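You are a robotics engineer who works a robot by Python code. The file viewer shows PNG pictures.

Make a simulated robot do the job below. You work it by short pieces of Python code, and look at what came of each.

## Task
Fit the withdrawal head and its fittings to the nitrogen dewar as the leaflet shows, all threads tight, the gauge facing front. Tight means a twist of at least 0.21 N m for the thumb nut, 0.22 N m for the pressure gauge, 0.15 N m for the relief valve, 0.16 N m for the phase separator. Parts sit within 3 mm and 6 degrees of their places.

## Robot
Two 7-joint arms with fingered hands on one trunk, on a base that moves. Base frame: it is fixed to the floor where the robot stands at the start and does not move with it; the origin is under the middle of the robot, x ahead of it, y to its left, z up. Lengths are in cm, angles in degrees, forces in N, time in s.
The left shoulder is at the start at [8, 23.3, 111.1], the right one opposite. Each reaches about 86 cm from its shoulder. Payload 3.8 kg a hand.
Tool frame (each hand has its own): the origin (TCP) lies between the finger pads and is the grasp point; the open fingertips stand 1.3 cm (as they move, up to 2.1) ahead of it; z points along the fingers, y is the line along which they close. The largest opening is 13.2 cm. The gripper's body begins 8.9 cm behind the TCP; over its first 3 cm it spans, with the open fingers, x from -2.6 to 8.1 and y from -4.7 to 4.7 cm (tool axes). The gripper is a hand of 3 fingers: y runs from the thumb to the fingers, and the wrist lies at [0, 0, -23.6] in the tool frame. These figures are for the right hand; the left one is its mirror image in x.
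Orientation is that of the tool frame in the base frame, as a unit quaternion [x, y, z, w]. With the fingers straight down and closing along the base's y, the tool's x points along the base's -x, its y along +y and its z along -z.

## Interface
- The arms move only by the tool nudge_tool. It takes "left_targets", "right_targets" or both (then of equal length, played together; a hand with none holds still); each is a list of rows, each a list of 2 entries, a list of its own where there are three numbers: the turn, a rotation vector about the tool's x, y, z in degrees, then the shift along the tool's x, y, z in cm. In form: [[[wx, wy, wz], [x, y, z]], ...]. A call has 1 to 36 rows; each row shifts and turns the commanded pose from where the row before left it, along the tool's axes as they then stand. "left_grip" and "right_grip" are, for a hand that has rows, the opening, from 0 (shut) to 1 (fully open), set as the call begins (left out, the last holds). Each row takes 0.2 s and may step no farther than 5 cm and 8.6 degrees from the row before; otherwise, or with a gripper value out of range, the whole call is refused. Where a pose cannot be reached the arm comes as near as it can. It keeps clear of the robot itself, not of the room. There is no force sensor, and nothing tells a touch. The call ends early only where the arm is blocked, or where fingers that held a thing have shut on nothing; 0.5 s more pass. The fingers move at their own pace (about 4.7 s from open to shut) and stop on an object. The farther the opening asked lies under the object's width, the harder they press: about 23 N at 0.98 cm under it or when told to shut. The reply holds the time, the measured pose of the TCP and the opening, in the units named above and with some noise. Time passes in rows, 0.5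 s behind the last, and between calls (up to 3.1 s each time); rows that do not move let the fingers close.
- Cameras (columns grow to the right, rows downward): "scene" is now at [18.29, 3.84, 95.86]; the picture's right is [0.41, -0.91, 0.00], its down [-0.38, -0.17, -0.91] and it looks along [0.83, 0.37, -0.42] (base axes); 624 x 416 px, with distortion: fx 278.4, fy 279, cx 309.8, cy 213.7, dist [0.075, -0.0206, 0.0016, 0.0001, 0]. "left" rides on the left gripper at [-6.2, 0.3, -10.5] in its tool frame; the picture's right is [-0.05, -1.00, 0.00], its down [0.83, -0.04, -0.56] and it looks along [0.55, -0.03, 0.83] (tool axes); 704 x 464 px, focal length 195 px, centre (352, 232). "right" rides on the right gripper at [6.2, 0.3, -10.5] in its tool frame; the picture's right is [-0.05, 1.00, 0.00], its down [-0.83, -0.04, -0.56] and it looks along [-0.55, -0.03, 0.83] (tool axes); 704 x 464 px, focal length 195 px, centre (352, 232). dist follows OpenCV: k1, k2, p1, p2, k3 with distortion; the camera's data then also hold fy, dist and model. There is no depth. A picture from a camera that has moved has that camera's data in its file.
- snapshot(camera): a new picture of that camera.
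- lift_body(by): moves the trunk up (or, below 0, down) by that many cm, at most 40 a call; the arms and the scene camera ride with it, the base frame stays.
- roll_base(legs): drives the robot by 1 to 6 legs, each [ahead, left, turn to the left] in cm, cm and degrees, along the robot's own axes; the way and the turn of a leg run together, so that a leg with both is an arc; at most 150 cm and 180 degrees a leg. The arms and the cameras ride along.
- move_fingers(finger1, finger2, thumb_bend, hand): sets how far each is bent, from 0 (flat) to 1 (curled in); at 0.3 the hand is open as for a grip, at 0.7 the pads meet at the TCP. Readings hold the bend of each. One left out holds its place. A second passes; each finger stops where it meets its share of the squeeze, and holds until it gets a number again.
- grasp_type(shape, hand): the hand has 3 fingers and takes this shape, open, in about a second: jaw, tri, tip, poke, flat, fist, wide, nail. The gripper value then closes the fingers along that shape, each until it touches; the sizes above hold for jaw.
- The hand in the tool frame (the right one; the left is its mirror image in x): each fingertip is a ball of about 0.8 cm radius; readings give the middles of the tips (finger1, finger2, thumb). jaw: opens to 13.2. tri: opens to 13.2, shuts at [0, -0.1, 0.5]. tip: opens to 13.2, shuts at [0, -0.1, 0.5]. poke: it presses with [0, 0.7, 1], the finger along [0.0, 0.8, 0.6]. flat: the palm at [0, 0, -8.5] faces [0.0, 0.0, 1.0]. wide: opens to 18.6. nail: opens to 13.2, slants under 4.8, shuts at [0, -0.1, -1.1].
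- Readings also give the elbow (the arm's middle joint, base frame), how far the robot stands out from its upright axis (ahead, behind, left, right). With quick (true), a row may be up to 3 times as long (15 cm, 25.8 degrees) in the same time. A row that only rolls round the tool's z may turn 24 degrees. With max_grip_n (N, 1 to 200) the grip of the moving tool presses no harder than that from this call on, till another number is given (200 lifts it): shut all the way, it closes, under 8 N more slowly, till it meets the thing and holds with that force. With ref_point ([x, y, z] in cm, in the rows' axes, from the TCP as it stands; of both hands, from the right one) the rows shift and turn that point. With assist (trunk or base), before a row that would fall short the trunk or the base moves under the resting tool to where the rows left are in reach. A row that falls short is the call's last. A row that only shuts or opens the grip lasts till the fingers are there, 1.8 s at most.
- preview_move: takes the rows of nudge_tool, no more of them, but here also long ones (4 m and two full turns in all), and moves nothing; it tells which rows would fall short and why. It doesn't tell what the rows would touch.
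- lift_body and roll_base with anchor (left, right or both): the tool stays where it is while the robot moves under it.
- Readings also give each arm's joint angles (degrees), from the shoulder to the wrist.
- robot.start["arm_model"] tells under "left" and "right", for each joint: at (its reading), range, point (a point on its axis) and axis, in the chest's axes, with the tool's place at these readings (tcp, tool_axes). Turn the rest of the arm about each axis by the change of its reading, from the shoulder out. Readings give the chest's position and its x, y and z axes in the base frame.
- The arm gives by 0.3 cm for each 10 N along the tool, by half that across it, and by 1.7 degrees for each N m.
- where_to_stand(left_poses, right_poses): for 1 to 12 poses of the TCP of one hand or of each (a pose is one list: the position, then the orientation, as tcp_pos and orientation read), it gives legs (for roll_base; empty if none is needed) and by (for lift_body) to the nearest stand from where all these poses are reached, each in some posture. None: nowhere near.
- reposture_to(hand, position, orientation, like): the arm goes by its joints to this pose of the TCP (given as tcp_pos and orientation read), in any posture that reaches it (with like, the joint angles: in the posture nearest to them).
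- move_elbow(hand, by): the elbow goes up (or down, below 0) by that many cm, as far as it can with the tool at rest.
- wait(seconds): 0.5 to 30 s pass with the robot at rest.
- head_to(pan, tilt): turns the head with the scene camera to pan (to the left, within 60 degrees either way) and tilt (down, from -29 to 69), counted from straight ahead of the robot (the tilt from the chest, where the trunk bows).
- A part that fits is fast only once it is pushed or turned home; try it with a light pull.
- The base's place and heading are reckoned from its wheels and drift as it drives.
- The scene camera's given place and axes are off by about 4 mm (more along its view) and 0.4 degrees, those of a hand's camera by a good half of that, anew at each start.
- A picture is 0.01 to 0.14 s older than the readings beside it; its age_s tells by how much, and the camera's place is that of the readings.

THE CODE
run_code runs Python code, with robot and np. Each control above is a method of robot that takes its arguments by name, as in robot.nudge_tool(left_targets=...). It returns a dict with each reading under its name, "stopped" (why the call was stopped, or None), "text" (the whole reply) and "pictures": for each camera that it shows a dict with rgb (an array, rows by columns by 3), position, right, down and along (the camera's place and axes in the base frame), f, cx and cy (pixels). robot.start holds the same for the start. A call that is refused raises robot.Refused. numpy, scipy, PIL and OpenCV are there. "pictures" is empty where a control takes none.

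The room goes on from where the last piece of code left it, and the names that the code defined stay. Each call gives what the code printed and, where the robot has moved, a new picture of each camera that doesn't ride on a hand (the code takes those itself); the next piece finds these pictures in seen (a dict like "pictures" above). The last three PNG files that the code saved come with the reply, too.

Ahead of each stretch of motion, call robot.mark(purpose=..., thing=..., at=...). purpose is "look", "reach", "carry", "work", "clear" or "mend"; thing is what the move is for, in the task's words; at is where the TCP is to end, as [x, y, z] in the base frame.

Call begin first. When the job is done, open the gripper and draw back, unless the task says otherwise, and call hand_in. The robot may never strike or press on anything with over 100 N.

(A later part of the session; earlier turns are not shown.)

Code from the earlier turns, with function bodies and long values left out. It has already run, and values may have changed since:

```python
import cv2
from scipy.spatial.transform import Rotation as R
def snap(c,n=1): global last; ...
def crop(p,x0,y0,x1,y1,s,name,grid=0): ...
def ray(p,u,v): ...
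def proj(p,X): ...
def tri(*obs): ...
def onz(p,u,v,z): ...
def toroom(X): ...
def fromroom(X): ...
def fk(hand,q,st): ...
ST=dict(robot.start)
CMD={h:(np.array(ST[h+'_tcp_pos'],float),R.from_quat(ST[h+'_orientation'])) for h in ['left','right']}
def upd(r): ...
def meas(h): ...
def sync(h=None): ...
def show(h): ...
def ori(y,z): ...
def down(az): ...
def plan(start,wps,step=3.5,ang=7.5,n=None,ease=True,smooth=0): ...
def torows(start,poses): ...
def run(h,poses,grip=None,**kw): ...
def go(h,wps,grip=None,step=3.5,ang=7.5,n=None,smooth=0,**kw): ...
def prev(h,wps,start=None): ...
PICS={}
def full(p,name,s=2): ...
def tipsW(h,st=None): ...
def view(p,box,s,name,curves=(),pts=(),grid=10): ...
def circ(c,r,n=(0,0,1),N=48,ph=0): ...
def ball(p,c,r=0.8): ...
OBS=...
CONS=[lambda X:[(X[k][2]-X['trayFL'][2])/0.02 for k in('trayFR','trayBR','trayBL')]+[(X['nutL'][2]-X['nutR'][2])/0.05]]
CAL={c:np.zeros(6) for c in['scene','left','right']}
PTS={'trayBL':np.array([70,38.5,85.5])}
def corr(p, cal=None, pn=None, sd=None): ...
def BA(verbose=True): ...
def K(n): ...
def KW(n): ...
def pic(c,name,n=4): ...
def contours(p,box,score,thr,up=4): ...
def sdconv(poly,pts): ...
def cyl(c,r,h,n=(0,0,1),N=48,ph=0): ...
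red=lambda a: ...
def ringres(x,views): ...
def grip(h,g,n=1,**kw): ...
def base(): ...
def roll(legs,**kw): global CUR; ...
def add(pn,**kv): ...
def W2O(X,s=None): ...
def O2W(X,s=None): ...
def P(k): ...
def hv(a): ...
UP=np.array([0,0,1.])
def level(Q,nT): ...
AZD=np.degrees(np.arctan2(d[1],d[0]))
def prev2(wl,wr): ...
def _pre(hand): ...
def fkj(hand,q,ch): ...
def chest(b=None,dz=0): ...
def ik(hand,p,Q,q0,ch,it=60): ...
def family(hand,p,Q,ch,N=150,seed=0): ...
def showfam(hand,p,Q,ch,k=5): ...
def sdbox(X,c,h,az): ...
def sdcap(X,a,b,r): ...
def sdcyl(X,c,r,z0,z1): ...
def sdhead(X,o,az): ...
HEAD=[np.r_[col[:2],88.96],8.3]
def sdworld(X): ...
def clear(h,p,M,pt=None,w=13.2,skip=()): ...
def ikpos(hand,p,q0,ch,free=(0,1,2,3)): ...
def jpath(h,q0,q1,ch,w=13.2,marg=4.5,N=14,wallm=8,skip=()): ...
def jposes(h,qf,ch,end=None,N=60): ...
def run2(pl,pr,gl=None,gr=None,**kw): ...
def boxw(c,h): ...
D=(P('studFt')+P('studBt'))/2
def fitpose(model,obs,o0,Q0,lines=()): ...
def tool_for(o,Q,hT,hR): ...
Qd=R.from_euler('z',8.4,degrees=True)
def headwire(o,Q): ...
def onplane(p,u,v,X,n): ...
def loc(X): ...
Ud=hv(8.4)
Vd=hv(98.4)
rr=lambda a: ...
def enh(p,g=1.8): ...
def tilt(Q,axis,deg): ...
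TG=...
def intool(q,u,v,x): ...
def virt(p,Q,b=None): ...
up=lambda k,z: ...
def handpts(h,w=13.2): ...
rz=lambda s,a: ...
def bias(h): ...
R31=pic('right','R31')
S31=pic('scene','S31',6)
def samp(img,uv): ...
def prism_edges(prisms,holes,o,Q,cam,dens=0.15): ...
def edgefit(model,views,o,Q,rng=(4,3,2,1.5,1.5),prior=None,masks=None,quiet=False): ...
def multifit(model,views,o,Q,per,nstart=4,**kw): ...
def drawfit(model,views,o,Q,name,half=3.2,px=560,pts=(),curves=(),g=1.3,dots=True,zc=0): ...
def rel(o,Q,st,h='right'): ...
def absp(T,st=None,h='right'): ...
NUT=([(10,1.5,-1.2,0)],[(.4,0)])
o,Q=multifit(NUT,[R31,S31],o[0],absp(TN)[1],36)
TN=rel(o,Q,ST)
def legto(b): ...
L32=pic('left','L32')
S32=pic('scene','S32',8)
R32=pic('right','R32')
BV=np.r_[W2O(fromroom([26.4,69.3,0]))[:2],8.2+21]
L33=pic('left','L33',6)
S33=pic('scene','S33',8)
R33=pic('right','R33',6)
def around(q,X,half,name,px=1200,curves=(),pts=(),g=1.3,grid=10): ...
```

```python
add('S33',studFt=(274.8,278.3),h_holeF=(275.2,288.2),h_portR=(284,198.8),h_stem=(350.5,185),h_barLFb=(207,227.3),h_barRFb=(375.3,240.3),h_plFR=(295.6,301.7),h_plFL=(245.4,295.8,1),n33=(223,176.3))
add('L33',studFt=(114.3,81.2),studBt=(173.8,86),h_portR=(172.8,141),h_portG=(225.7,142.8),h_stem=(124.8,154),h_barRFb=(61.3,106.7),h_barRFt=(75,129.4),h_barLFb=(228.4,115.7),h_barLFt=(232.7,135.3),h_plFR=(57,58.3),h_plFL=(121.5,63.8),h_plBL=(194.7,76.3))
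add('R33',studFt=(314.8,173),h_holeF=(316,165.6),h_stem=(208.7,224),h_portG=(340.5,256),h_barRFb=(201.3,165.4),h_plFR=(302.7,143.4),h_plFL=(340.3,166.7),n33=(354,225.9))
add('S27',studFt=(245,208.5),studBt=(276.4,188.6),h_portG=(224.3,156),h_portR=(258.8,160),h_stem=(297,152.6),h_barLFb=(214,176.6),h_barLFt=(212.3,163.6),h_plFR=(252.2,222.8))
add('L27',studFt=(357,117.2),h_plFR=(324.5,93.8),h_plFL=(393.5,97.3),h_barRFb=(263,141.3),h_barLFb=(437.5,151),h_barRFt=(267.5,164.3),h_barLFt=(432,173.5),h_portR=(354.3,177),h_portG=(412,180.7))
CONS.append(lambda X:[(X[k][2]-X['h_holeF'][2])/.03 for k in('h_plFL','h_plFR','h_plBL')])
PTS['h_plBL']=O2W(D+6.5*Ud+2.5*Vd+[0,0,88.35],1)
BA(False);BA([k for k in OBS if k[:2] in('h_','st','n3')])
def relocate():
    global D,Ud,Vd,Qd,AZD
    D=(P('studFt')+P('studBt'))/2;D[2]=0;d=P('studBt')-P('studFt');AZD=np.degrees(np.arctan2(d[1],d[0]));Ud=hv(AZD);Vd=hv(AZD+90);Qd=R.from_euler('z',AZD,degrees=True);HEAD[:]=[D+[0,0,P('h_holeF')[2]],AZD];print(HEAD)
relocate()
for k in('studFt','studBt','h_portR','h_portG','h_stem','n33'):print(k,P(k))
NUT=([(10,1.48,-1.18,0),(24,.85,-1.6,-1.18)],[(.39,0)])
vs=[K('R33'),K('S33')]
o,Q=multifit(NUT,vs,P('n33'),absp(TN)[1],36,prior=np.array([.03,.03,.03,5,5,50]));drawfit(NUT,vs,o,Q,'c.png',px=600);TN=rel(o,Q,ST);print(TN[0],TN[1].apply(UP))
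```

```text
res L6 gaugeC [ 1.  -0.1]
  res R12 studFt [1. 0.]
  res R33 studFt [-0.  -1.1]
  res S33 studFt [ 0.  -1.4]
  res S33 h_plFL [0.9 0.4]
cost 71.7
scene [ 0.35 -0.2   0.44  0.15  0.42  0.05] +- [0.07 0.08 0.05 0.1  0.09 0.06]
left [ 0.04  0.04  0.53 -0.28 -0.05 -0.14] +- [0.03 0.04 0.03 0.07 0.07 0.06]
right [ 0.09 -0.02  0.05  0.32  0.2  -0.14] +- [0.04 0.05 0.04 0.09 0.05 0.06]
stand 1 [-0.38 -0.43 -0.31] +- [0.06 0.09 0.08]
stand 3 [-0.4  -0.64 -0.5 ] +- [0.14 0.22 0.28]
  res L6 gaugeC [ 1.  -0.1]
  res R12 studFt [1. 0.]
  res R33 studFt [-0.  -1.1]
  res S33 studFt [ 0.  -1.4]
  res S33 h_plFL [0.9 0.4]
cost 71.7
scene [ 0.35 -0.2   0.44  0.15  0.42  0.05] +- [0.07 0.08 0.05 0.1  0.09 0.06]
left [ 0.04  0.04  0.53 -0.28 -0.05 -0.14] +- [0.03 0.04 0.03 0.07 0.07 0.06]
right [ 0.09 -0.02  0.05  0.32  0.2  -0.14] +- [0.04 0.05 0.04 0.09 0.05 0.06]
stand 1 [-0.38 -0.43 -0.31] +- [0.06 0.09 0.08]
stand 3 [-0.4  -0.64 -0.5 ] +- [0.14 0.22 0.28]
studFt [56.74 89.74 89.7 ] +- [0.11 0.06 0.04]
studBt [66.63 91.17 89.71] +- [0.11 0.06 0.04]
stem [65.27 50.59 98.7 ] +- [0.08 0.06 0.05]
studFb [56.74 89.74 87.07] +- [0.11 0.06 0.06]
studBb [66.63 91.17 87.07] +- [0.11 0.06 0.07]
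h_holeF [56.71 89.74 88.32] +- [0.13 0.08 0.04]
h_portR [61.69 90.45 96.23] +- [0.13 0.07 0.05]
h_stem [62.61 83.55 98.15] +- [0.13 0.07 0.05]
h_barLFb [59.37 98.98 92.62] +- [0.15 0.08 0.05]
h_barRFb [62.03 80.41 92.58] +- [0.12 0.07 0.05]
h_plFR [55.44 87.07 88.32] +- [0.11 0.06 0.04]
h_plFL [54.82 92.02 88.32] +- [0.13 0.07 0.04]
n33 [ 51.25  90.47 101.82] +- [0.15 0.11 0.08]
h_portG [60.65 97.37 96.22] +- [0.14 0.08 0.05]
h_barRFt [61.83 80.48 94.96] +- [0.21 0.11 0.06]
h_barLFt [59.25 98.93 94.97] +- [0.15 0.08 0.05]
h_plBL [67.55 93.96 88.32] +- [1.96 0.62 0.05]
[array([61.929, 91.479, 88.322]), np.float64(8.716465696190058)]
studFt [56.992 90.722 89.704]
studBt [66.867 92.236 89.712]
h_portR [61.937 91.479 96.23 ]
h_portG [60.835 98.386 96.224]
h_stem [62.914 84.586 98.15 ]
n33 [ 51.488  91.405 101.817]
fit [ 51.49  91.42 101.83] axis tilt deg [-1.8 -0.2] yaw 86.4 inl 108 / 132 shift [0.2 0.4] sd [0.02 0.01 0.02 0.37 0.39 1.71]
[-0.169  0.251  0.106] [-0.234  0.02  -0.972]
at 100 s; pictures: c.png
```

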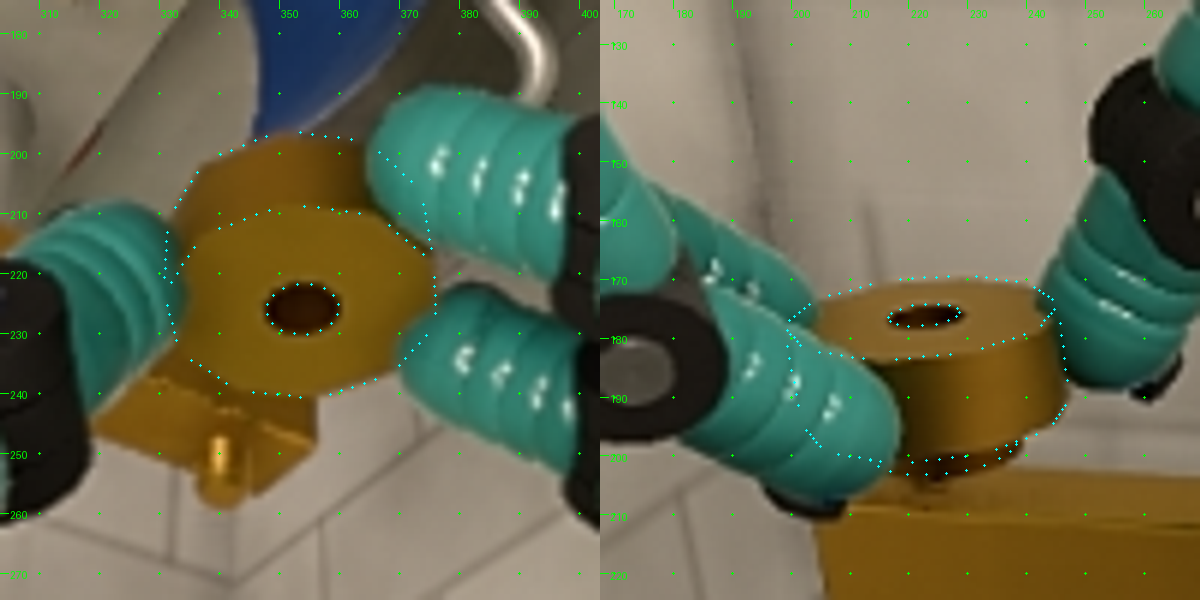

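```python
MNT={}
for h in('left','right'):
    L=[];Rs=[]
    for n,p in PICS.items():
        if p['cam']==h:
            Qt_=R.from_quat(p['st'][h+'_orientation']);L.append(Qt_.inv().apply(p['position']-p['st'][h+'_tcp_pos']));Rs.append((Qt_.inv()*R.from_matrix(np.stack([p['right'],p['down'],p['along']],1))).as_quat())
            if h=='right':print(n,L[-1].round(2))
    MNT[h]=(np.median(L,0),R.from_quat(Rs).mean());print(h,MNT[h][0],np.std(L,0))
def toolof(q):
    # tool pose that goes with a (corrected) hand-camera picture
    h=q['cam'];M=R.from_matrix(np.stack([q['right'],q['down'],q['along']],1))*R.from_rotvec(CAL[h][3:],degrees=True).inv();pos=q['position']-M.apply(CAL[h][:3]);Qt_=M*MNT[h][1].inv()
    return pos-Qt_.apply(MNT[h][0]),Qt_
def relq(o,Q,q):
    p,Qt_=toolof(q);return Qt_.inv().apply(o-p),Qt_.inv()*Q
def absq(T,q):
    p,Qt_=toolof(q);return p+Qt_.apply(T[0]),Qt_*T[1]
TN=relq(o,Q,K('R33'));print(TN[0],TN[1].apply(UP));print(relq(np.array([47.81,58.67,101.86]),Q,K('R31'))[0])
```

```text
left [ -6.187   0.365 -10.525] [0.091 0.114 0.102]
R0 [  6.27   0.33 -10.42]
R1 [  6.27   0.34 -10.42]
R6 [  6.14   0.16 -10.54]
R11 [  6.14   0.27 -10.46]
R12 [  6.25   0.28 -10.24]
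R13 [  6.3    0.29 -10.21]
R16 [  6.04   0.3  -10.54]
R19 [  6.14   0.22 -10.49]
R20 [  6.15   0.21 -10.49]
R21 [  6.16   0.25 -10.38]
R22 [  6.17   0.25 -10.38]
R23 [  6.01   0.41 -10.27]
R24 [  6.02   0.41 -10.27]
R25 [  6.02   0.41 -10.26]
R26 [  6.07   0.2  -10.46]
R28 [  6.23   0.33 -10.62]
R29 [  6.15   0.36 -10.45]
R30 [  6.16   0.37 -10.44]
R31 [  6.04   0.18 -10.45]
R32 [  6.18   0.26 -10.4 ]
R33 [  6.44   0.28 -10.52]
right [  6.152   0.283 -10.443] [0.105 0.074 0.108]
[-0.441  0.219  0.194] [-0.235  0.022 -0.972]
[-0.328  0.148  0.15 ]
at 100 s; pictures: none, as the robot has not moved
```

```python
def uprightQ(T,az_y):
    # tool orientation that holds the part's axis vertical, tool y pointing to azimuth az_y
    Q0=level(down(az_y),T[1].apply(UP));y=Q0.apply([0,1,0]);return R.from_euler('z',az_y-np.degrees(np.arctan2(y[1],y[0])),degrees=True)*Q0
def resync(q): CMD[q['cam']]=toolof(q)
def checkpath(h,poses,w,skip=()):
    c=[clear(h,p,Q.as_matrix(),None,w,skip) for p,Q in poses];print('min clearance',min(c),[x[0] for x in c])
TN=(np.array([-.4,.19,.18]),TN[1]);resync(K('R33'))
Qs=uprightQ(TN,AZD+90+42);SF=P('studFt')
Ps=SF+[0,0,1.6+.5]-Qs.apply(TN[0])
poses=plan(CMD['right'],[(Ps-1.5*Ud+[0,0,3],Qs),(Ps,Qs)],1.6,smooth=1);checkpath('right',poses,2.3,('studs',))
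robot.mark(purpose='carry',thing='thumb nut',at=(Ps-[0,0,.6]).tolist())
r=run('right',poses);show('right')
NP=34
def look3(n=4):
    global NP,Lq,Sq,Rq
    Lq=pic('left',f'L{NP}',n);Sq=pic('scene',f'S{NP}',n);Rq=pic('right',f'R{NP}',n);NP+=1
    p,Q=toolof(Rq);print('pic',NP-1,'tool',p.round(2),'err',(p-CMD['right'][0]).round(2),(Q*CMD['right'][1].inv()).as_rotvec(degrees=True).round(2))
look3()
o,Q=absq(TN,Rq);print(o)
ax=[np.array([SF-[0,0,1.4],SF+[0,0,2.2]])]
drawfit(NUT,[Rq,Sq,Lq],o,Q,'a.png',px=600,curves=ax,pts=[SF],zc=-1)
drawfit(NUT,[Rq,Sq,Lq],o,Q,'b.png',px=600,dots=False,zc=-1)
```

```text
min clearance (np.float64(0.9), 'bar') [np.float64(8.7), np.float64(7.5), np.float64(6.3), np.float64(5.1), np.float64(4.0), np.float64(2.8), np.float64(1.9), np.float64(1.4), np.float64(0.9)]
t=102.6 right pos [56.84 90.33 91.94] y [-0.773  0.634  0.019] z [ 0.133  0.192 -0.972] w 2.09 q [82.4, 43.5, -72.0, 111.2, 71.8, -81.0, -26.0] elb [62.93, 57.28, 115.75]
   tips [[1.24, 1.74, 0.52], [-1.24, 2.12, 0.48], [0.0, -1.79, 0.35]] bend [0.64, 0.63, 0.65] err [-0.03  0.06  0.06] [-0.17 -0.04 -0.03]
pic 34 tool [56.86 90.37 91.78] err [-0.01  0.1  -0.1 ] [-0.07  0.05  0.02]
[56.986 90.826 91.701]
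at 103 s; pictures: scene, a.png, b.png
```

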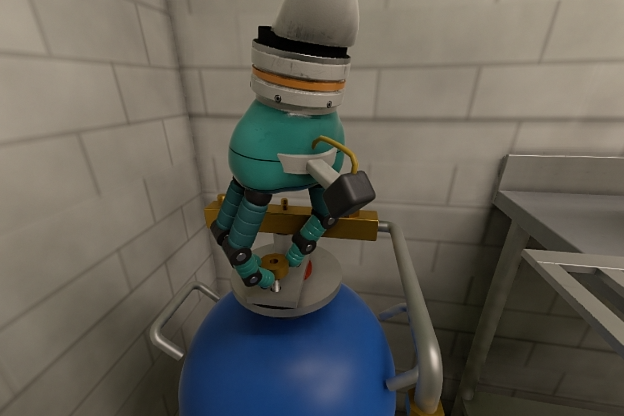

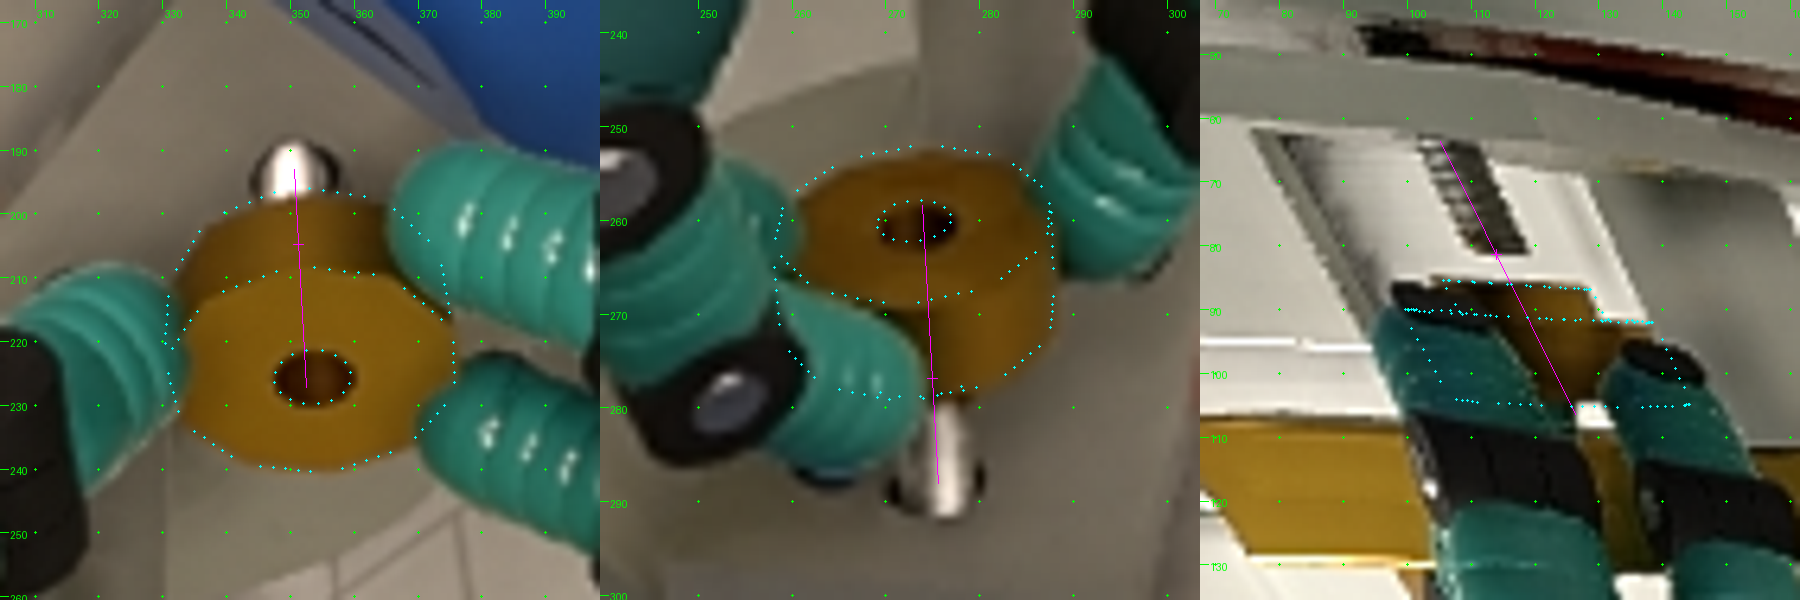

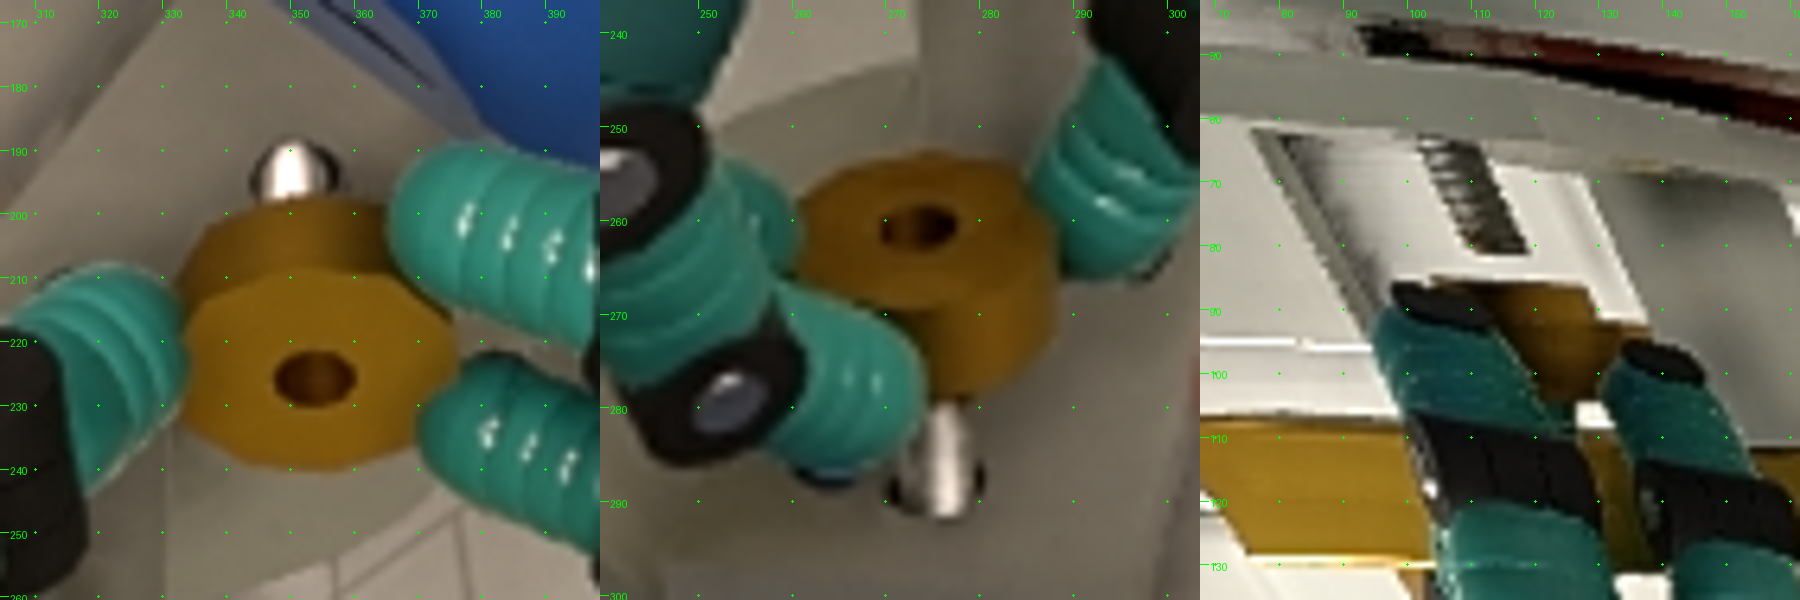

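```python
p0=CMD['right'][0]+[.09,-.03,0]
r=go('right',[(p0-[0,0,.15],Qs),(p0-[0,0,.75],Qs)],step=0.2)
def rep(name='a.png',model=None,T=None,pts=None,half=3.2,zc=-1,dots=True):
    look3();model=model or NUT;T=T or TN;o,Q=absq(T,Rq);print('part if rigid',o.round(2))
    drawfit(model,[Rq,Sq,Lq],o,Q,name,px=600,curves=ax,zc=zc,half=half,dots=dots)
rep()
```

```text
t=104.0 right pos [57.02 90.39 91.04] y [-0.773  0.634  0.019] z [ 0.133  0.192 -0.972] w 2.09 q [81.7, 43.2, -72.5, 110.7, 70.9, -80.4, -26.1] elb [62.98, 57.28, 115.99]
   tips [[1.24, 1.74, 0.52], [-1.24, 2.12, 0.48], [0.0, -1.79, 0.35]] bend [0.64, 0.63, 0.65] err [ 0.06  0.15 -0.09] [-0.17 -0.04 -0.03]
pic 35 tool [57.   90.24 90.98] err [ 0.05  0.01 -0.15] [-0.11  0.06 -0.09]
part if rigid [57.13 90.7  90.91]
at 104 s; pictures: scene, a.png
```

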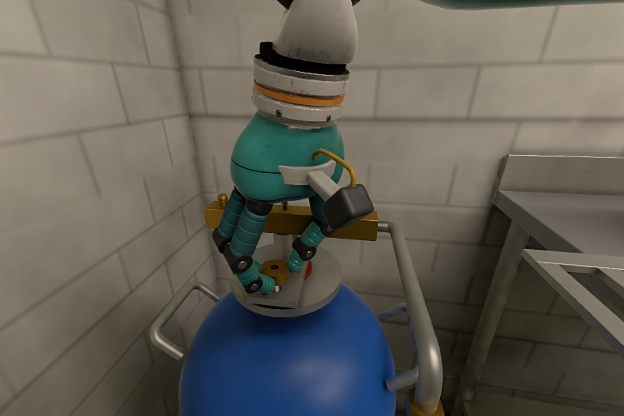

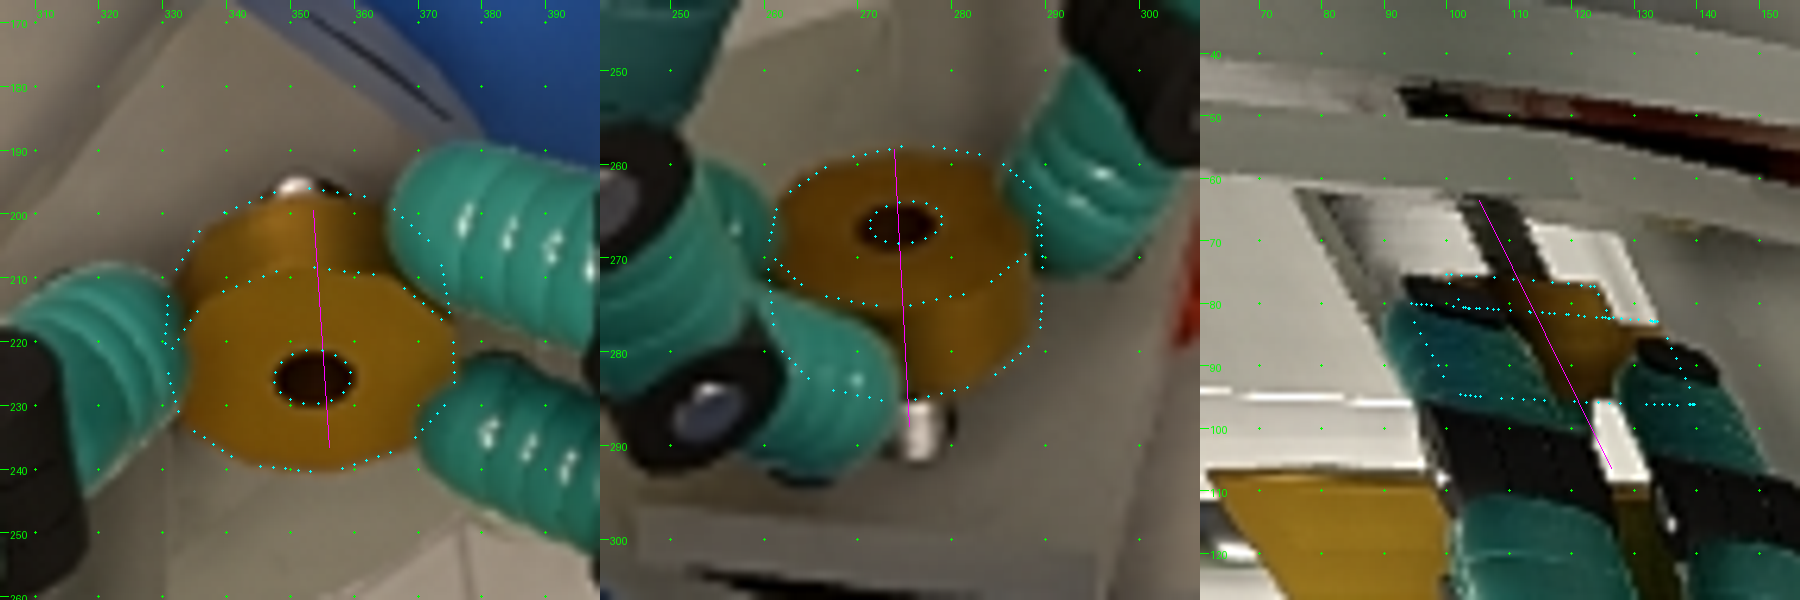

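```python
r=go('right',[(CMD['right'][0]-[0.03,0,.55],Qs)],step=0.2)
rep()
```

```text
t=105.1 right pos [57.15 90.27 90.7 ] y [-0.773  0.634  0.019] z [ 0.135  0.193 -0.972] w 2.09 q [81.3, 43.1, -72.8, 110.6, 70.3, -80.1, -26.2] elb [63.18, 57.12, 115.5]
   tips [[1.24, 1.74, 0.52], [-1.24, 2.12, 0.48], [0.0, -1.79, 0.35]] bend [0.64, 0.63, 0.65] err [0.22 0.03 0.12] [-0.12 -0.14 -0.04]
pic 36 tool [56.96 90.14 90.54] err [ 0.03 -0.1  -0.04] [-0.01 -0.01  0.03]
part if rigid [57.08 90.6  90.46]
at 105 s; pictures: scene, a.png
```

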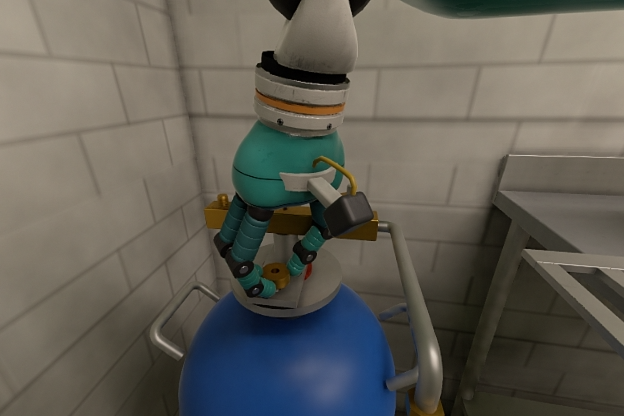

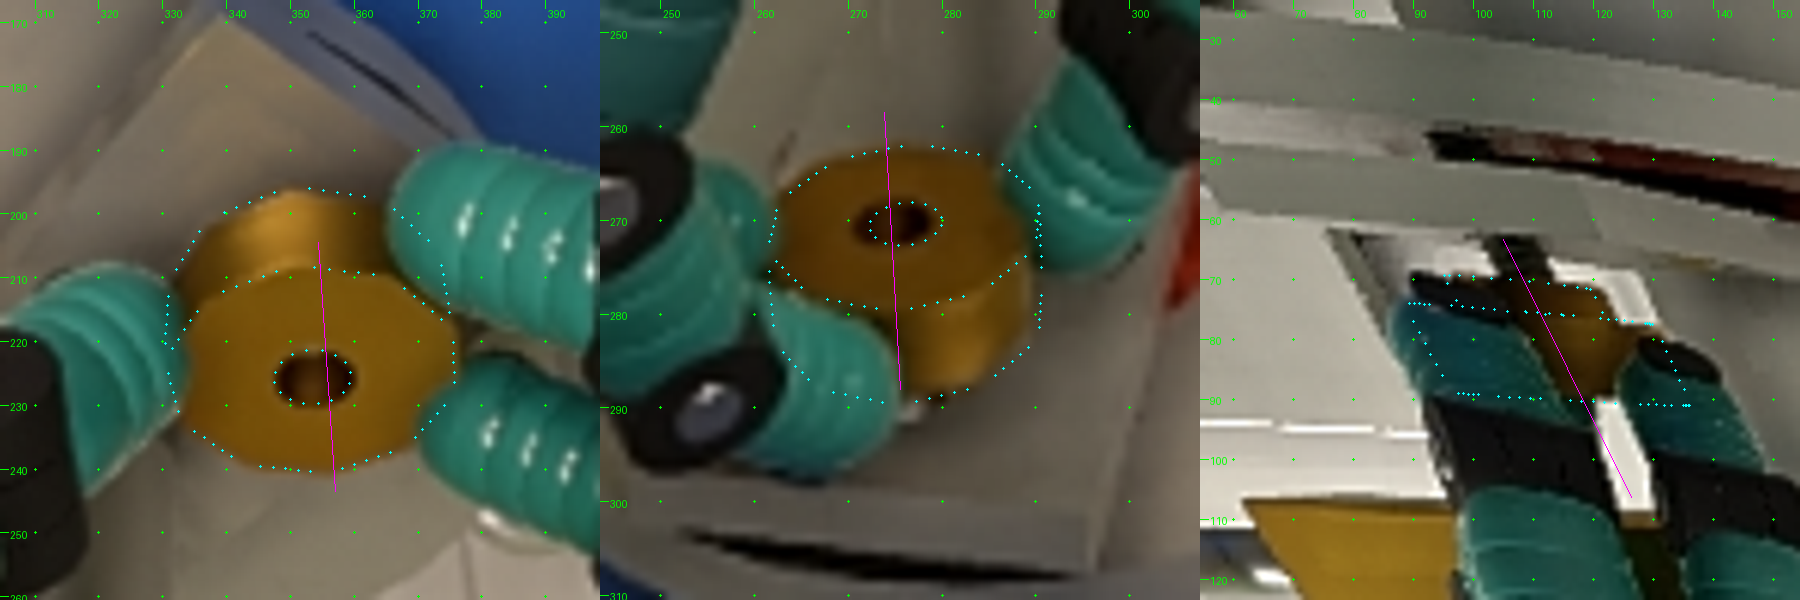

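```python
r=go('right',[(CMD['right'][0]-[0,0,.45],Qs)],step=0.2)
rep()
```

```text
t=106.4 right pos [56.99 90.32 90.45] y [-0.774  0.633  0.02 ] z [ 0.136  0.196 -0.971] w 2.22 q [81.0, 43.1, -72.9, 110.7, 69.9, -79.9, -26.0] elb [62.9, 57.26, 115.32]
   tips [[1.18, 1.73, 0.49], [-1.18, 1.96, 0.36], [0.0, -1.72, 0.41]] bend [0.65, 0.63, 0.64] err [0.06 0.08 0.32] [ 0.03 -0.2  -0.03]
pic 37 tool [56.9  90.29 90.49] err [-0.02  0.06  0.36] [ 0.15 -0.07 -0.01]
part if rigid [57.03 90.75 90.42]
at 106 s; pictures: scene, a.png
```

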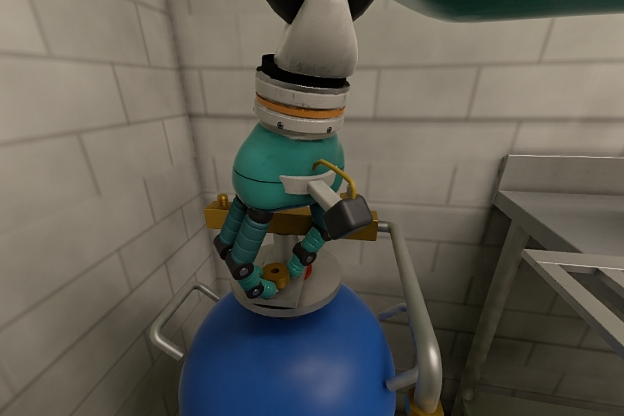

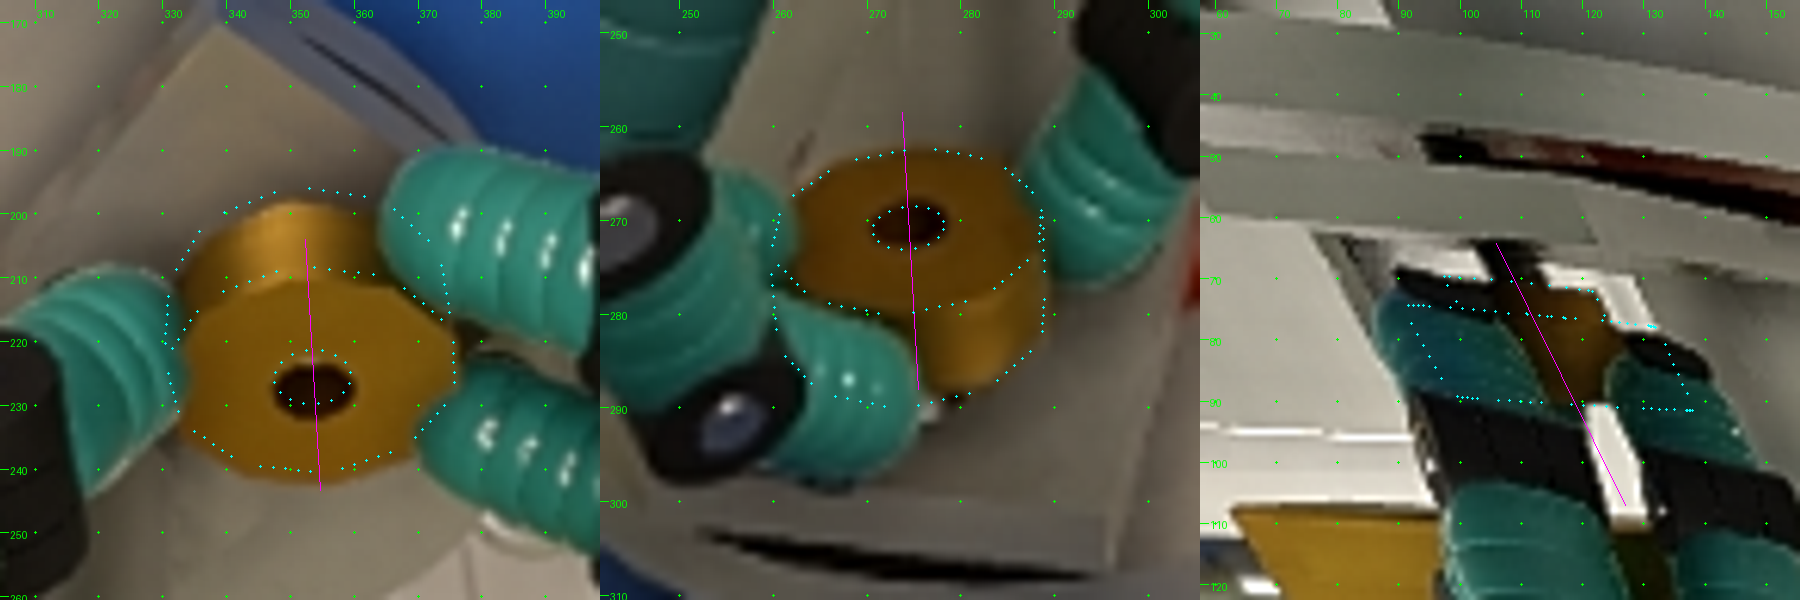

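```python
def arc(start,c,deg,dz=0,ang=8.0,n=None):
    n=n or int(np.ceil(abs(deg)/ang));out=[];c=np.r_[c[:2],0]
    for f in np.linspace(0,1,n+1)[1:]:
        Z=R.from_euler('z',deg*f,degrees=True);out.append([c+Z.apply(start[0]-c)+[0,0,dz*f],Z*start[1]])
    return out
robot.mark(purpose='work',thing='thumb nut',at=list(map(float,CMD['right'][0])))
poses=arc((CMD['right'][0]+[0,0,.12],CMD['right'][1]),SF,-76);checkpath('right',poses,2.3,('studs','plate','flange'));checkpath('right',poses,3.6,('studs','plate','flange'))
r=run('right',poses);show('right')
rep()
```

```text
min clearance (np.float64(0.9), 'bar') [np.float64(1.0), np.float64(1.7), np.float64(2.4), np.float64(2.7), np.float64(2.4), np.float64(2.2), np.float64(1.9), np.float64(1.6), np.float64(1.3), np.float64(0.9)]
min clearance (np.float64(0.7), 'bar') [np.float64(0.9), np.float64(1.6), np.float64(2.4), np.float64(3.0), np.float64(2.7), np.float64(2.3), np.float64(1.9), np.float64(1.5), np.float64(1.1), np.float64(0.7)]
t=108.8 right pos [56.62 90.82 90.5 ] y [0.432 0.902 0.019] z [ 0.221 -0.085 -0.972] w 2.22 q [81.3, 29.1, -69.0, 98.8, 68.5, -101.8, 48.2] elb [60.69, 64.06, 112.83]
   tips [[1.18, 1.73, 0.49], [-1.21, 2.12, 0.4], [0.0, -1.72, 0.41]] bend [0.65, 0.63, 0.64] err [0.11 0.15 0.25] [-0.16  0.01 -0.31]
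pic 38 tool [56.63 90.83 90.51] err [0.13 0.17 0.26] [-0.03 -0.13 -0.21]
part if rigid [57.11 90.82 90.44]
at 109 s; pictures: scene, a.png
```

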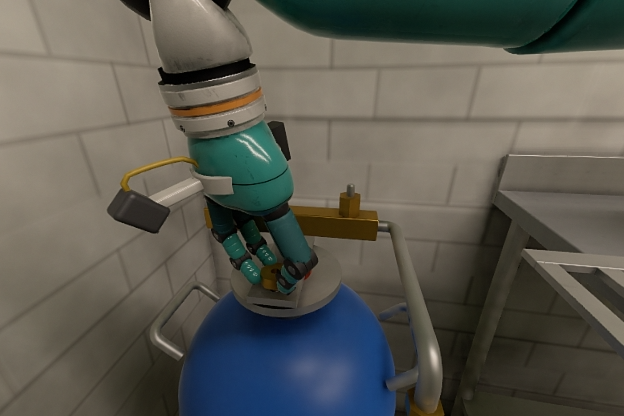

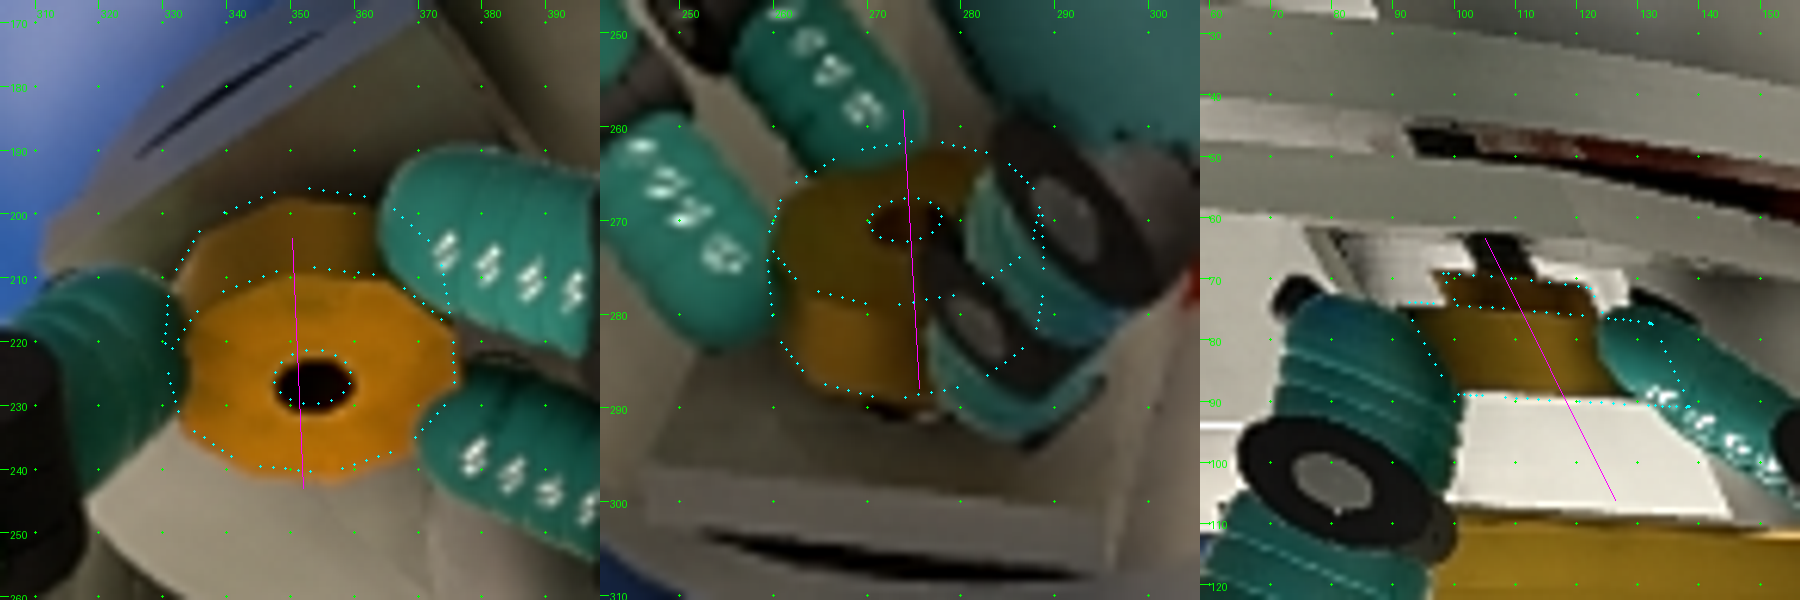

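```python
def reg(ref,q,box,mode=cv2.MOTION_TRANSLATION,init=None):
    x0,y0,x1,y1=box;m=8
    a=ref['f64'][y0:y1,x0:x1].mean(2).astype(np.float32);b=q['f64'][max(y0-m,0):y1+m,max(x0-m,0):x1+m].mean(2).astype(np.float32)
    off=np.array([x0-max(x0-m,0),y0-max(y0-m,0)]);W=np.array([[1,0,off[0]],[0,1,off[1]]],np.float32)
    cc,W=cv2.findTransformECC(a,b,W,mode,(3,100,1e-5),None,1);return W[:,2]-off
def edge_y(q,xs,y0,y1,sh=(0,0),ch=2):
    ys=np.arange(y0,y1,.05);out=[]
    for x in xs:
        pr=samp(q['f64'],np.stack([np.full_like(ys,x+sh[0]),ys+sh[1]],1))[:,ch];g=np.abs(pr[20:]-pr[:-20]);k=g.argmax();w=np.clip(g-.4*g[k],0,None)*(np.abs(np.arange(len(g))-k)<30);out.append((w*ys[10:-10]).sum()/w.sum())
    return np.mean(out)
Lref=PICS['L33']
for i in(35,36,37,38):
    q=PICS[f'L{i}'];sh=reg(Lref,q,(30,15,100,57));xs=[121.5,122.5,123] if i>35 else [125,126]
    y=edge_y(q,xs,85,98,sh);print(i,sh,y,onplane(K('L33'),np.mean(xs),y,SF-1.2*hv(-35),hv(-35))[2])
```

```text
35 [-0.065 -0.043] 95.55462719807605 90.87697544632866
36 [-0.092 -0.102] 90.22514498417877 90.42819441086317
37 [0.927 0.739] 89.77667837384422 90.38973499526192
38 [-0.071 -0.22 ] 89.6940886719812 90.38265670809584
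at 109 s; pictures: none, as the robot has not moved
```

```python
pE,QE=CMD['right']
r=go('right',[(pE+[0,0,.55],QE)],step=0.25)
rep()
def nutz(q,xs=(112,116,120,122)):
    sh=reg(Lref,q,(30,15,85,57));y=edge_y(q,xs,80,99,sh);z=onplane(K('L33'),np.mean(xs),y,SF-1.2*hv(-35),hv(-35))[2];return round(z,3)
print(nutz(PICS['L38']),nutz(Lq))
```

```text
t=110.0 right pos [56.73 90.73 90.71] y [0.428 0.903 0.021] z [ 0.222 -0.083 -0.972] w 2.19 q [84.3, 30.2, -72.7, 98.9, 71.5, -98.5, 49.2] elb [61.18, 64.45, 114.64]
   tips [[1.26, 1.89, 0.43], [-1.21, 2.12, 0.4], [-0.01, -1.81, 0.41]] bend [0.64, 0.63, 0.64] err [ 0.22  0.06 -0.09] [-0.07 -0.01 -0.07]
pic 39 tool [56.63 90.65 90.51] err [ 0.12 -0.01 -0.29] [-0.15 -0.05 -0.06]
part if rigid [57.1  90.64 90.43]
90.394 90.395
at 110 s; pictures: scene, a.png
```

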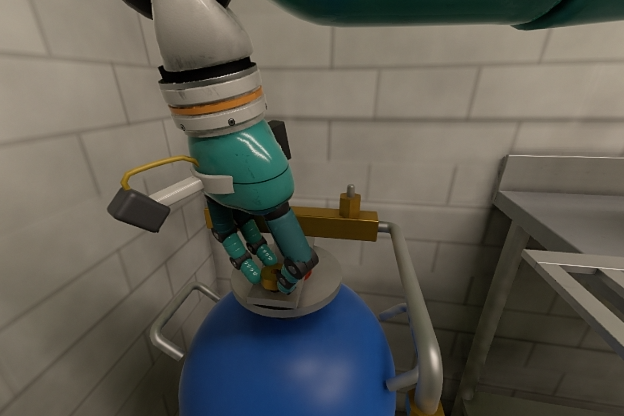

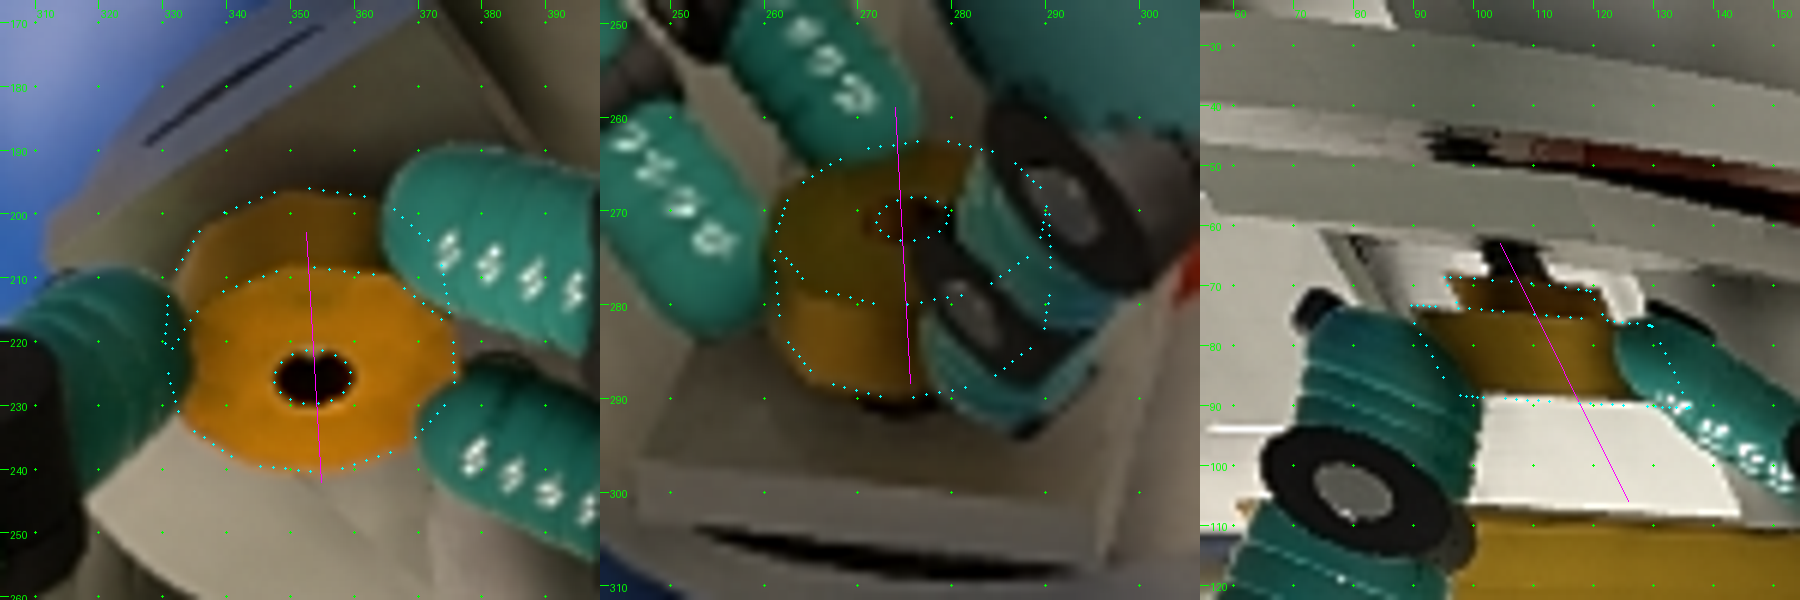

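```python
WO=6.4;thT=np.array([0,-WO/2-.88,.42])
Qo=R.from_euler('z',6,degrees=True)*tilt(down(AZD+90),Vd,-12)
def orbit(c,Q,a0,turns,z,rad=1.9,lead=2.7,stepdeg=30,tipT=None,out=True,dz=0):
    tipT=thT if tipT is None else tipT;n=int(round(turns*360/stepdeg));pts=[]
    if lead: pts.append((a0+25,lead,0))
    pts+=[(a0-i*stepdeg,rad,dz*i/n) for i in range(0 if lead else 1,n+1)]
    if out: pts.append((a0-n*stepdeg-20,2.8,dz))
    return [[np.r_[c[:2],z+d]+r_*hv(a)-Q.apply(tipT),Q] for a,r_,d in pts]
a0=AZD-90-15
orb=orbit(SF,Qo,a0,1,89.65,out=False)
pN=pE+[0,0,.3]
mid=(np.r_[SF[:2],90.15],Qo)
poses=[[pN,QE]]*4+plan((pN,QE),[mid],2,7)+orb
checkpath('right',poses[4:],WO,('studs','plate','flange'));checkpath('right',poses[4:],WO,('studs',))
r=run('right',poses,grip=WO/13.2);show('right')
look3();print(nutz(Lq,(124,127,130)))
drawfit(NUT,[Rq,Sq,Lq],np.r_[SF[:2],90.2],Qd,'a.png',px=600,curves=ax,zc=-1,half=4,dots=False)
```

```text
min clearance (np.float64(0.2), 'bar') [np.float64(0.2), np.float64(0.5), np.float64(1.0), np.float64(1.4), np.float64(1.9), np.float64(2.4), np.float64(2.6), np.float64(2.7), np.float64(3.6), np.float64(4.3), np.float64(4.6), np.float64(4.6), np.float64(4.2), np.float64(3.6), np.float64(2.6), np.float64(1.7), np.float64(1.0), np.float64(1.0), np.float64(1.7), np.float64(2.6), np.float64(3.6)]
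min clearance (np.float64(0.2), 'bar') [np.float64(0.2), np.float64(0.5), np.float64(1.0), np.float64(1.2), np.float64(1.1), np.float64(1.0), np.float64(0.9), np.float64(0.5), np.float64(0.5), np.float64(0.5), np.float64(0.5), np.float64(0.5), np.float64(0.5), np.float64(0.5), np.float64(0.5), np.float64(0.5), np.float64(0.5), np.float64(0.5), np.float64(0.5), np.float64(0.5), np.float64(0.5)]
t=115.4 right pos [55.8  92.75 90.21] y [-0.253  0.967 -0.005] z [ 0.204  0.048 -0.978] w 6.68 q [85.1, 32.0, -74.9, 101.6, 70.2, -89.4, 11.5] elb [61.47, 63.72, 115.21]
   tips [[1.24, 3.93, 0.51], [-1.25, 4.0, 0.53], [-0.03, -4.44, 0.43]] bend [0.51, 0.51, 0.49] err [ 0.14 -0.01  0.15] [-0.25 -0.19 -0.07]
pic 40 tool [55.78 93.   90.09] err [0.12 0.25 0.03] [-0.01 -0.14  0.14]
90.301
at 115 s; pictures: scene, a.png
```

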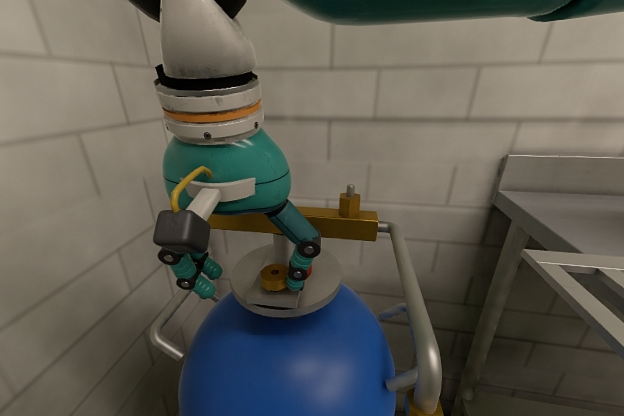

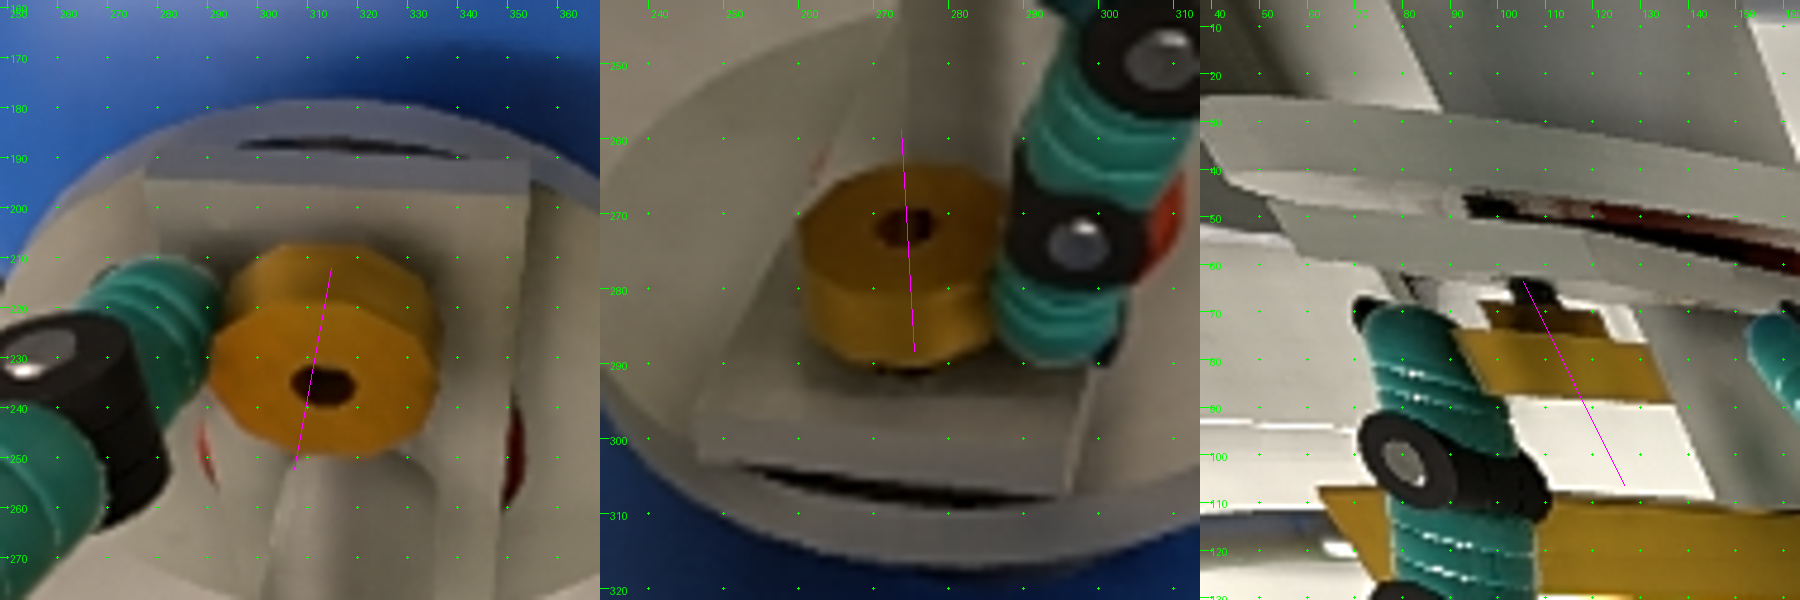

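```python
print(nutz(Lq),intool(Rq,280.5,222,0),tri((Rq,280.5,222),(Sq,294.5,282.5),(Lq,83,76)))
thT=np.array([0,-4.25,.42])
poses=orbit(SF,Qo,a0,2,89.62,rad=1.85,lead=0,out=False,stepdeg=24,dz=-.1)
r=run('right',poses);show('right')
look3();print(nutz(Lq))
drawfit(NUT,[Rq,Sq,Lq],np.r_[SF[:2],90.2],Qd,'a.png',px=600,curves=ax,zc=-1,half=4,dots=False)
```

```text
90.294 [ 0.   -4.17  0.44] (array([57.04, 88.57, 89.53]), [0.17, 0.04, 0.18])
t=121.9 right pos [55.82 92.81 90.  ] y [-0.253  0.968 -0.007] z [ 0.205  0.046 -0.978] w 6.73 q [84.9, 31.8, -74.7, 101.3, 70.0, -89.5, 11.3] elb [61.24, 63.62, 115.07]
   tips [[1.24, 3.93, 0.51], [-1.25, 4.0, 0.53], [-0.02, -4.48, 0.35]] bend [0.51, 0.51, 0.48] err [ 0.19 -0.16  0.07] [-0.36 -0.2  -0.08]
pic 41 tool [55.73 92.8  90.01] err [ 0.11 -0.17  0.07] [-0.02 -0.01  0.12]
90.131
at 122 s; pictures: scene, a.png
```

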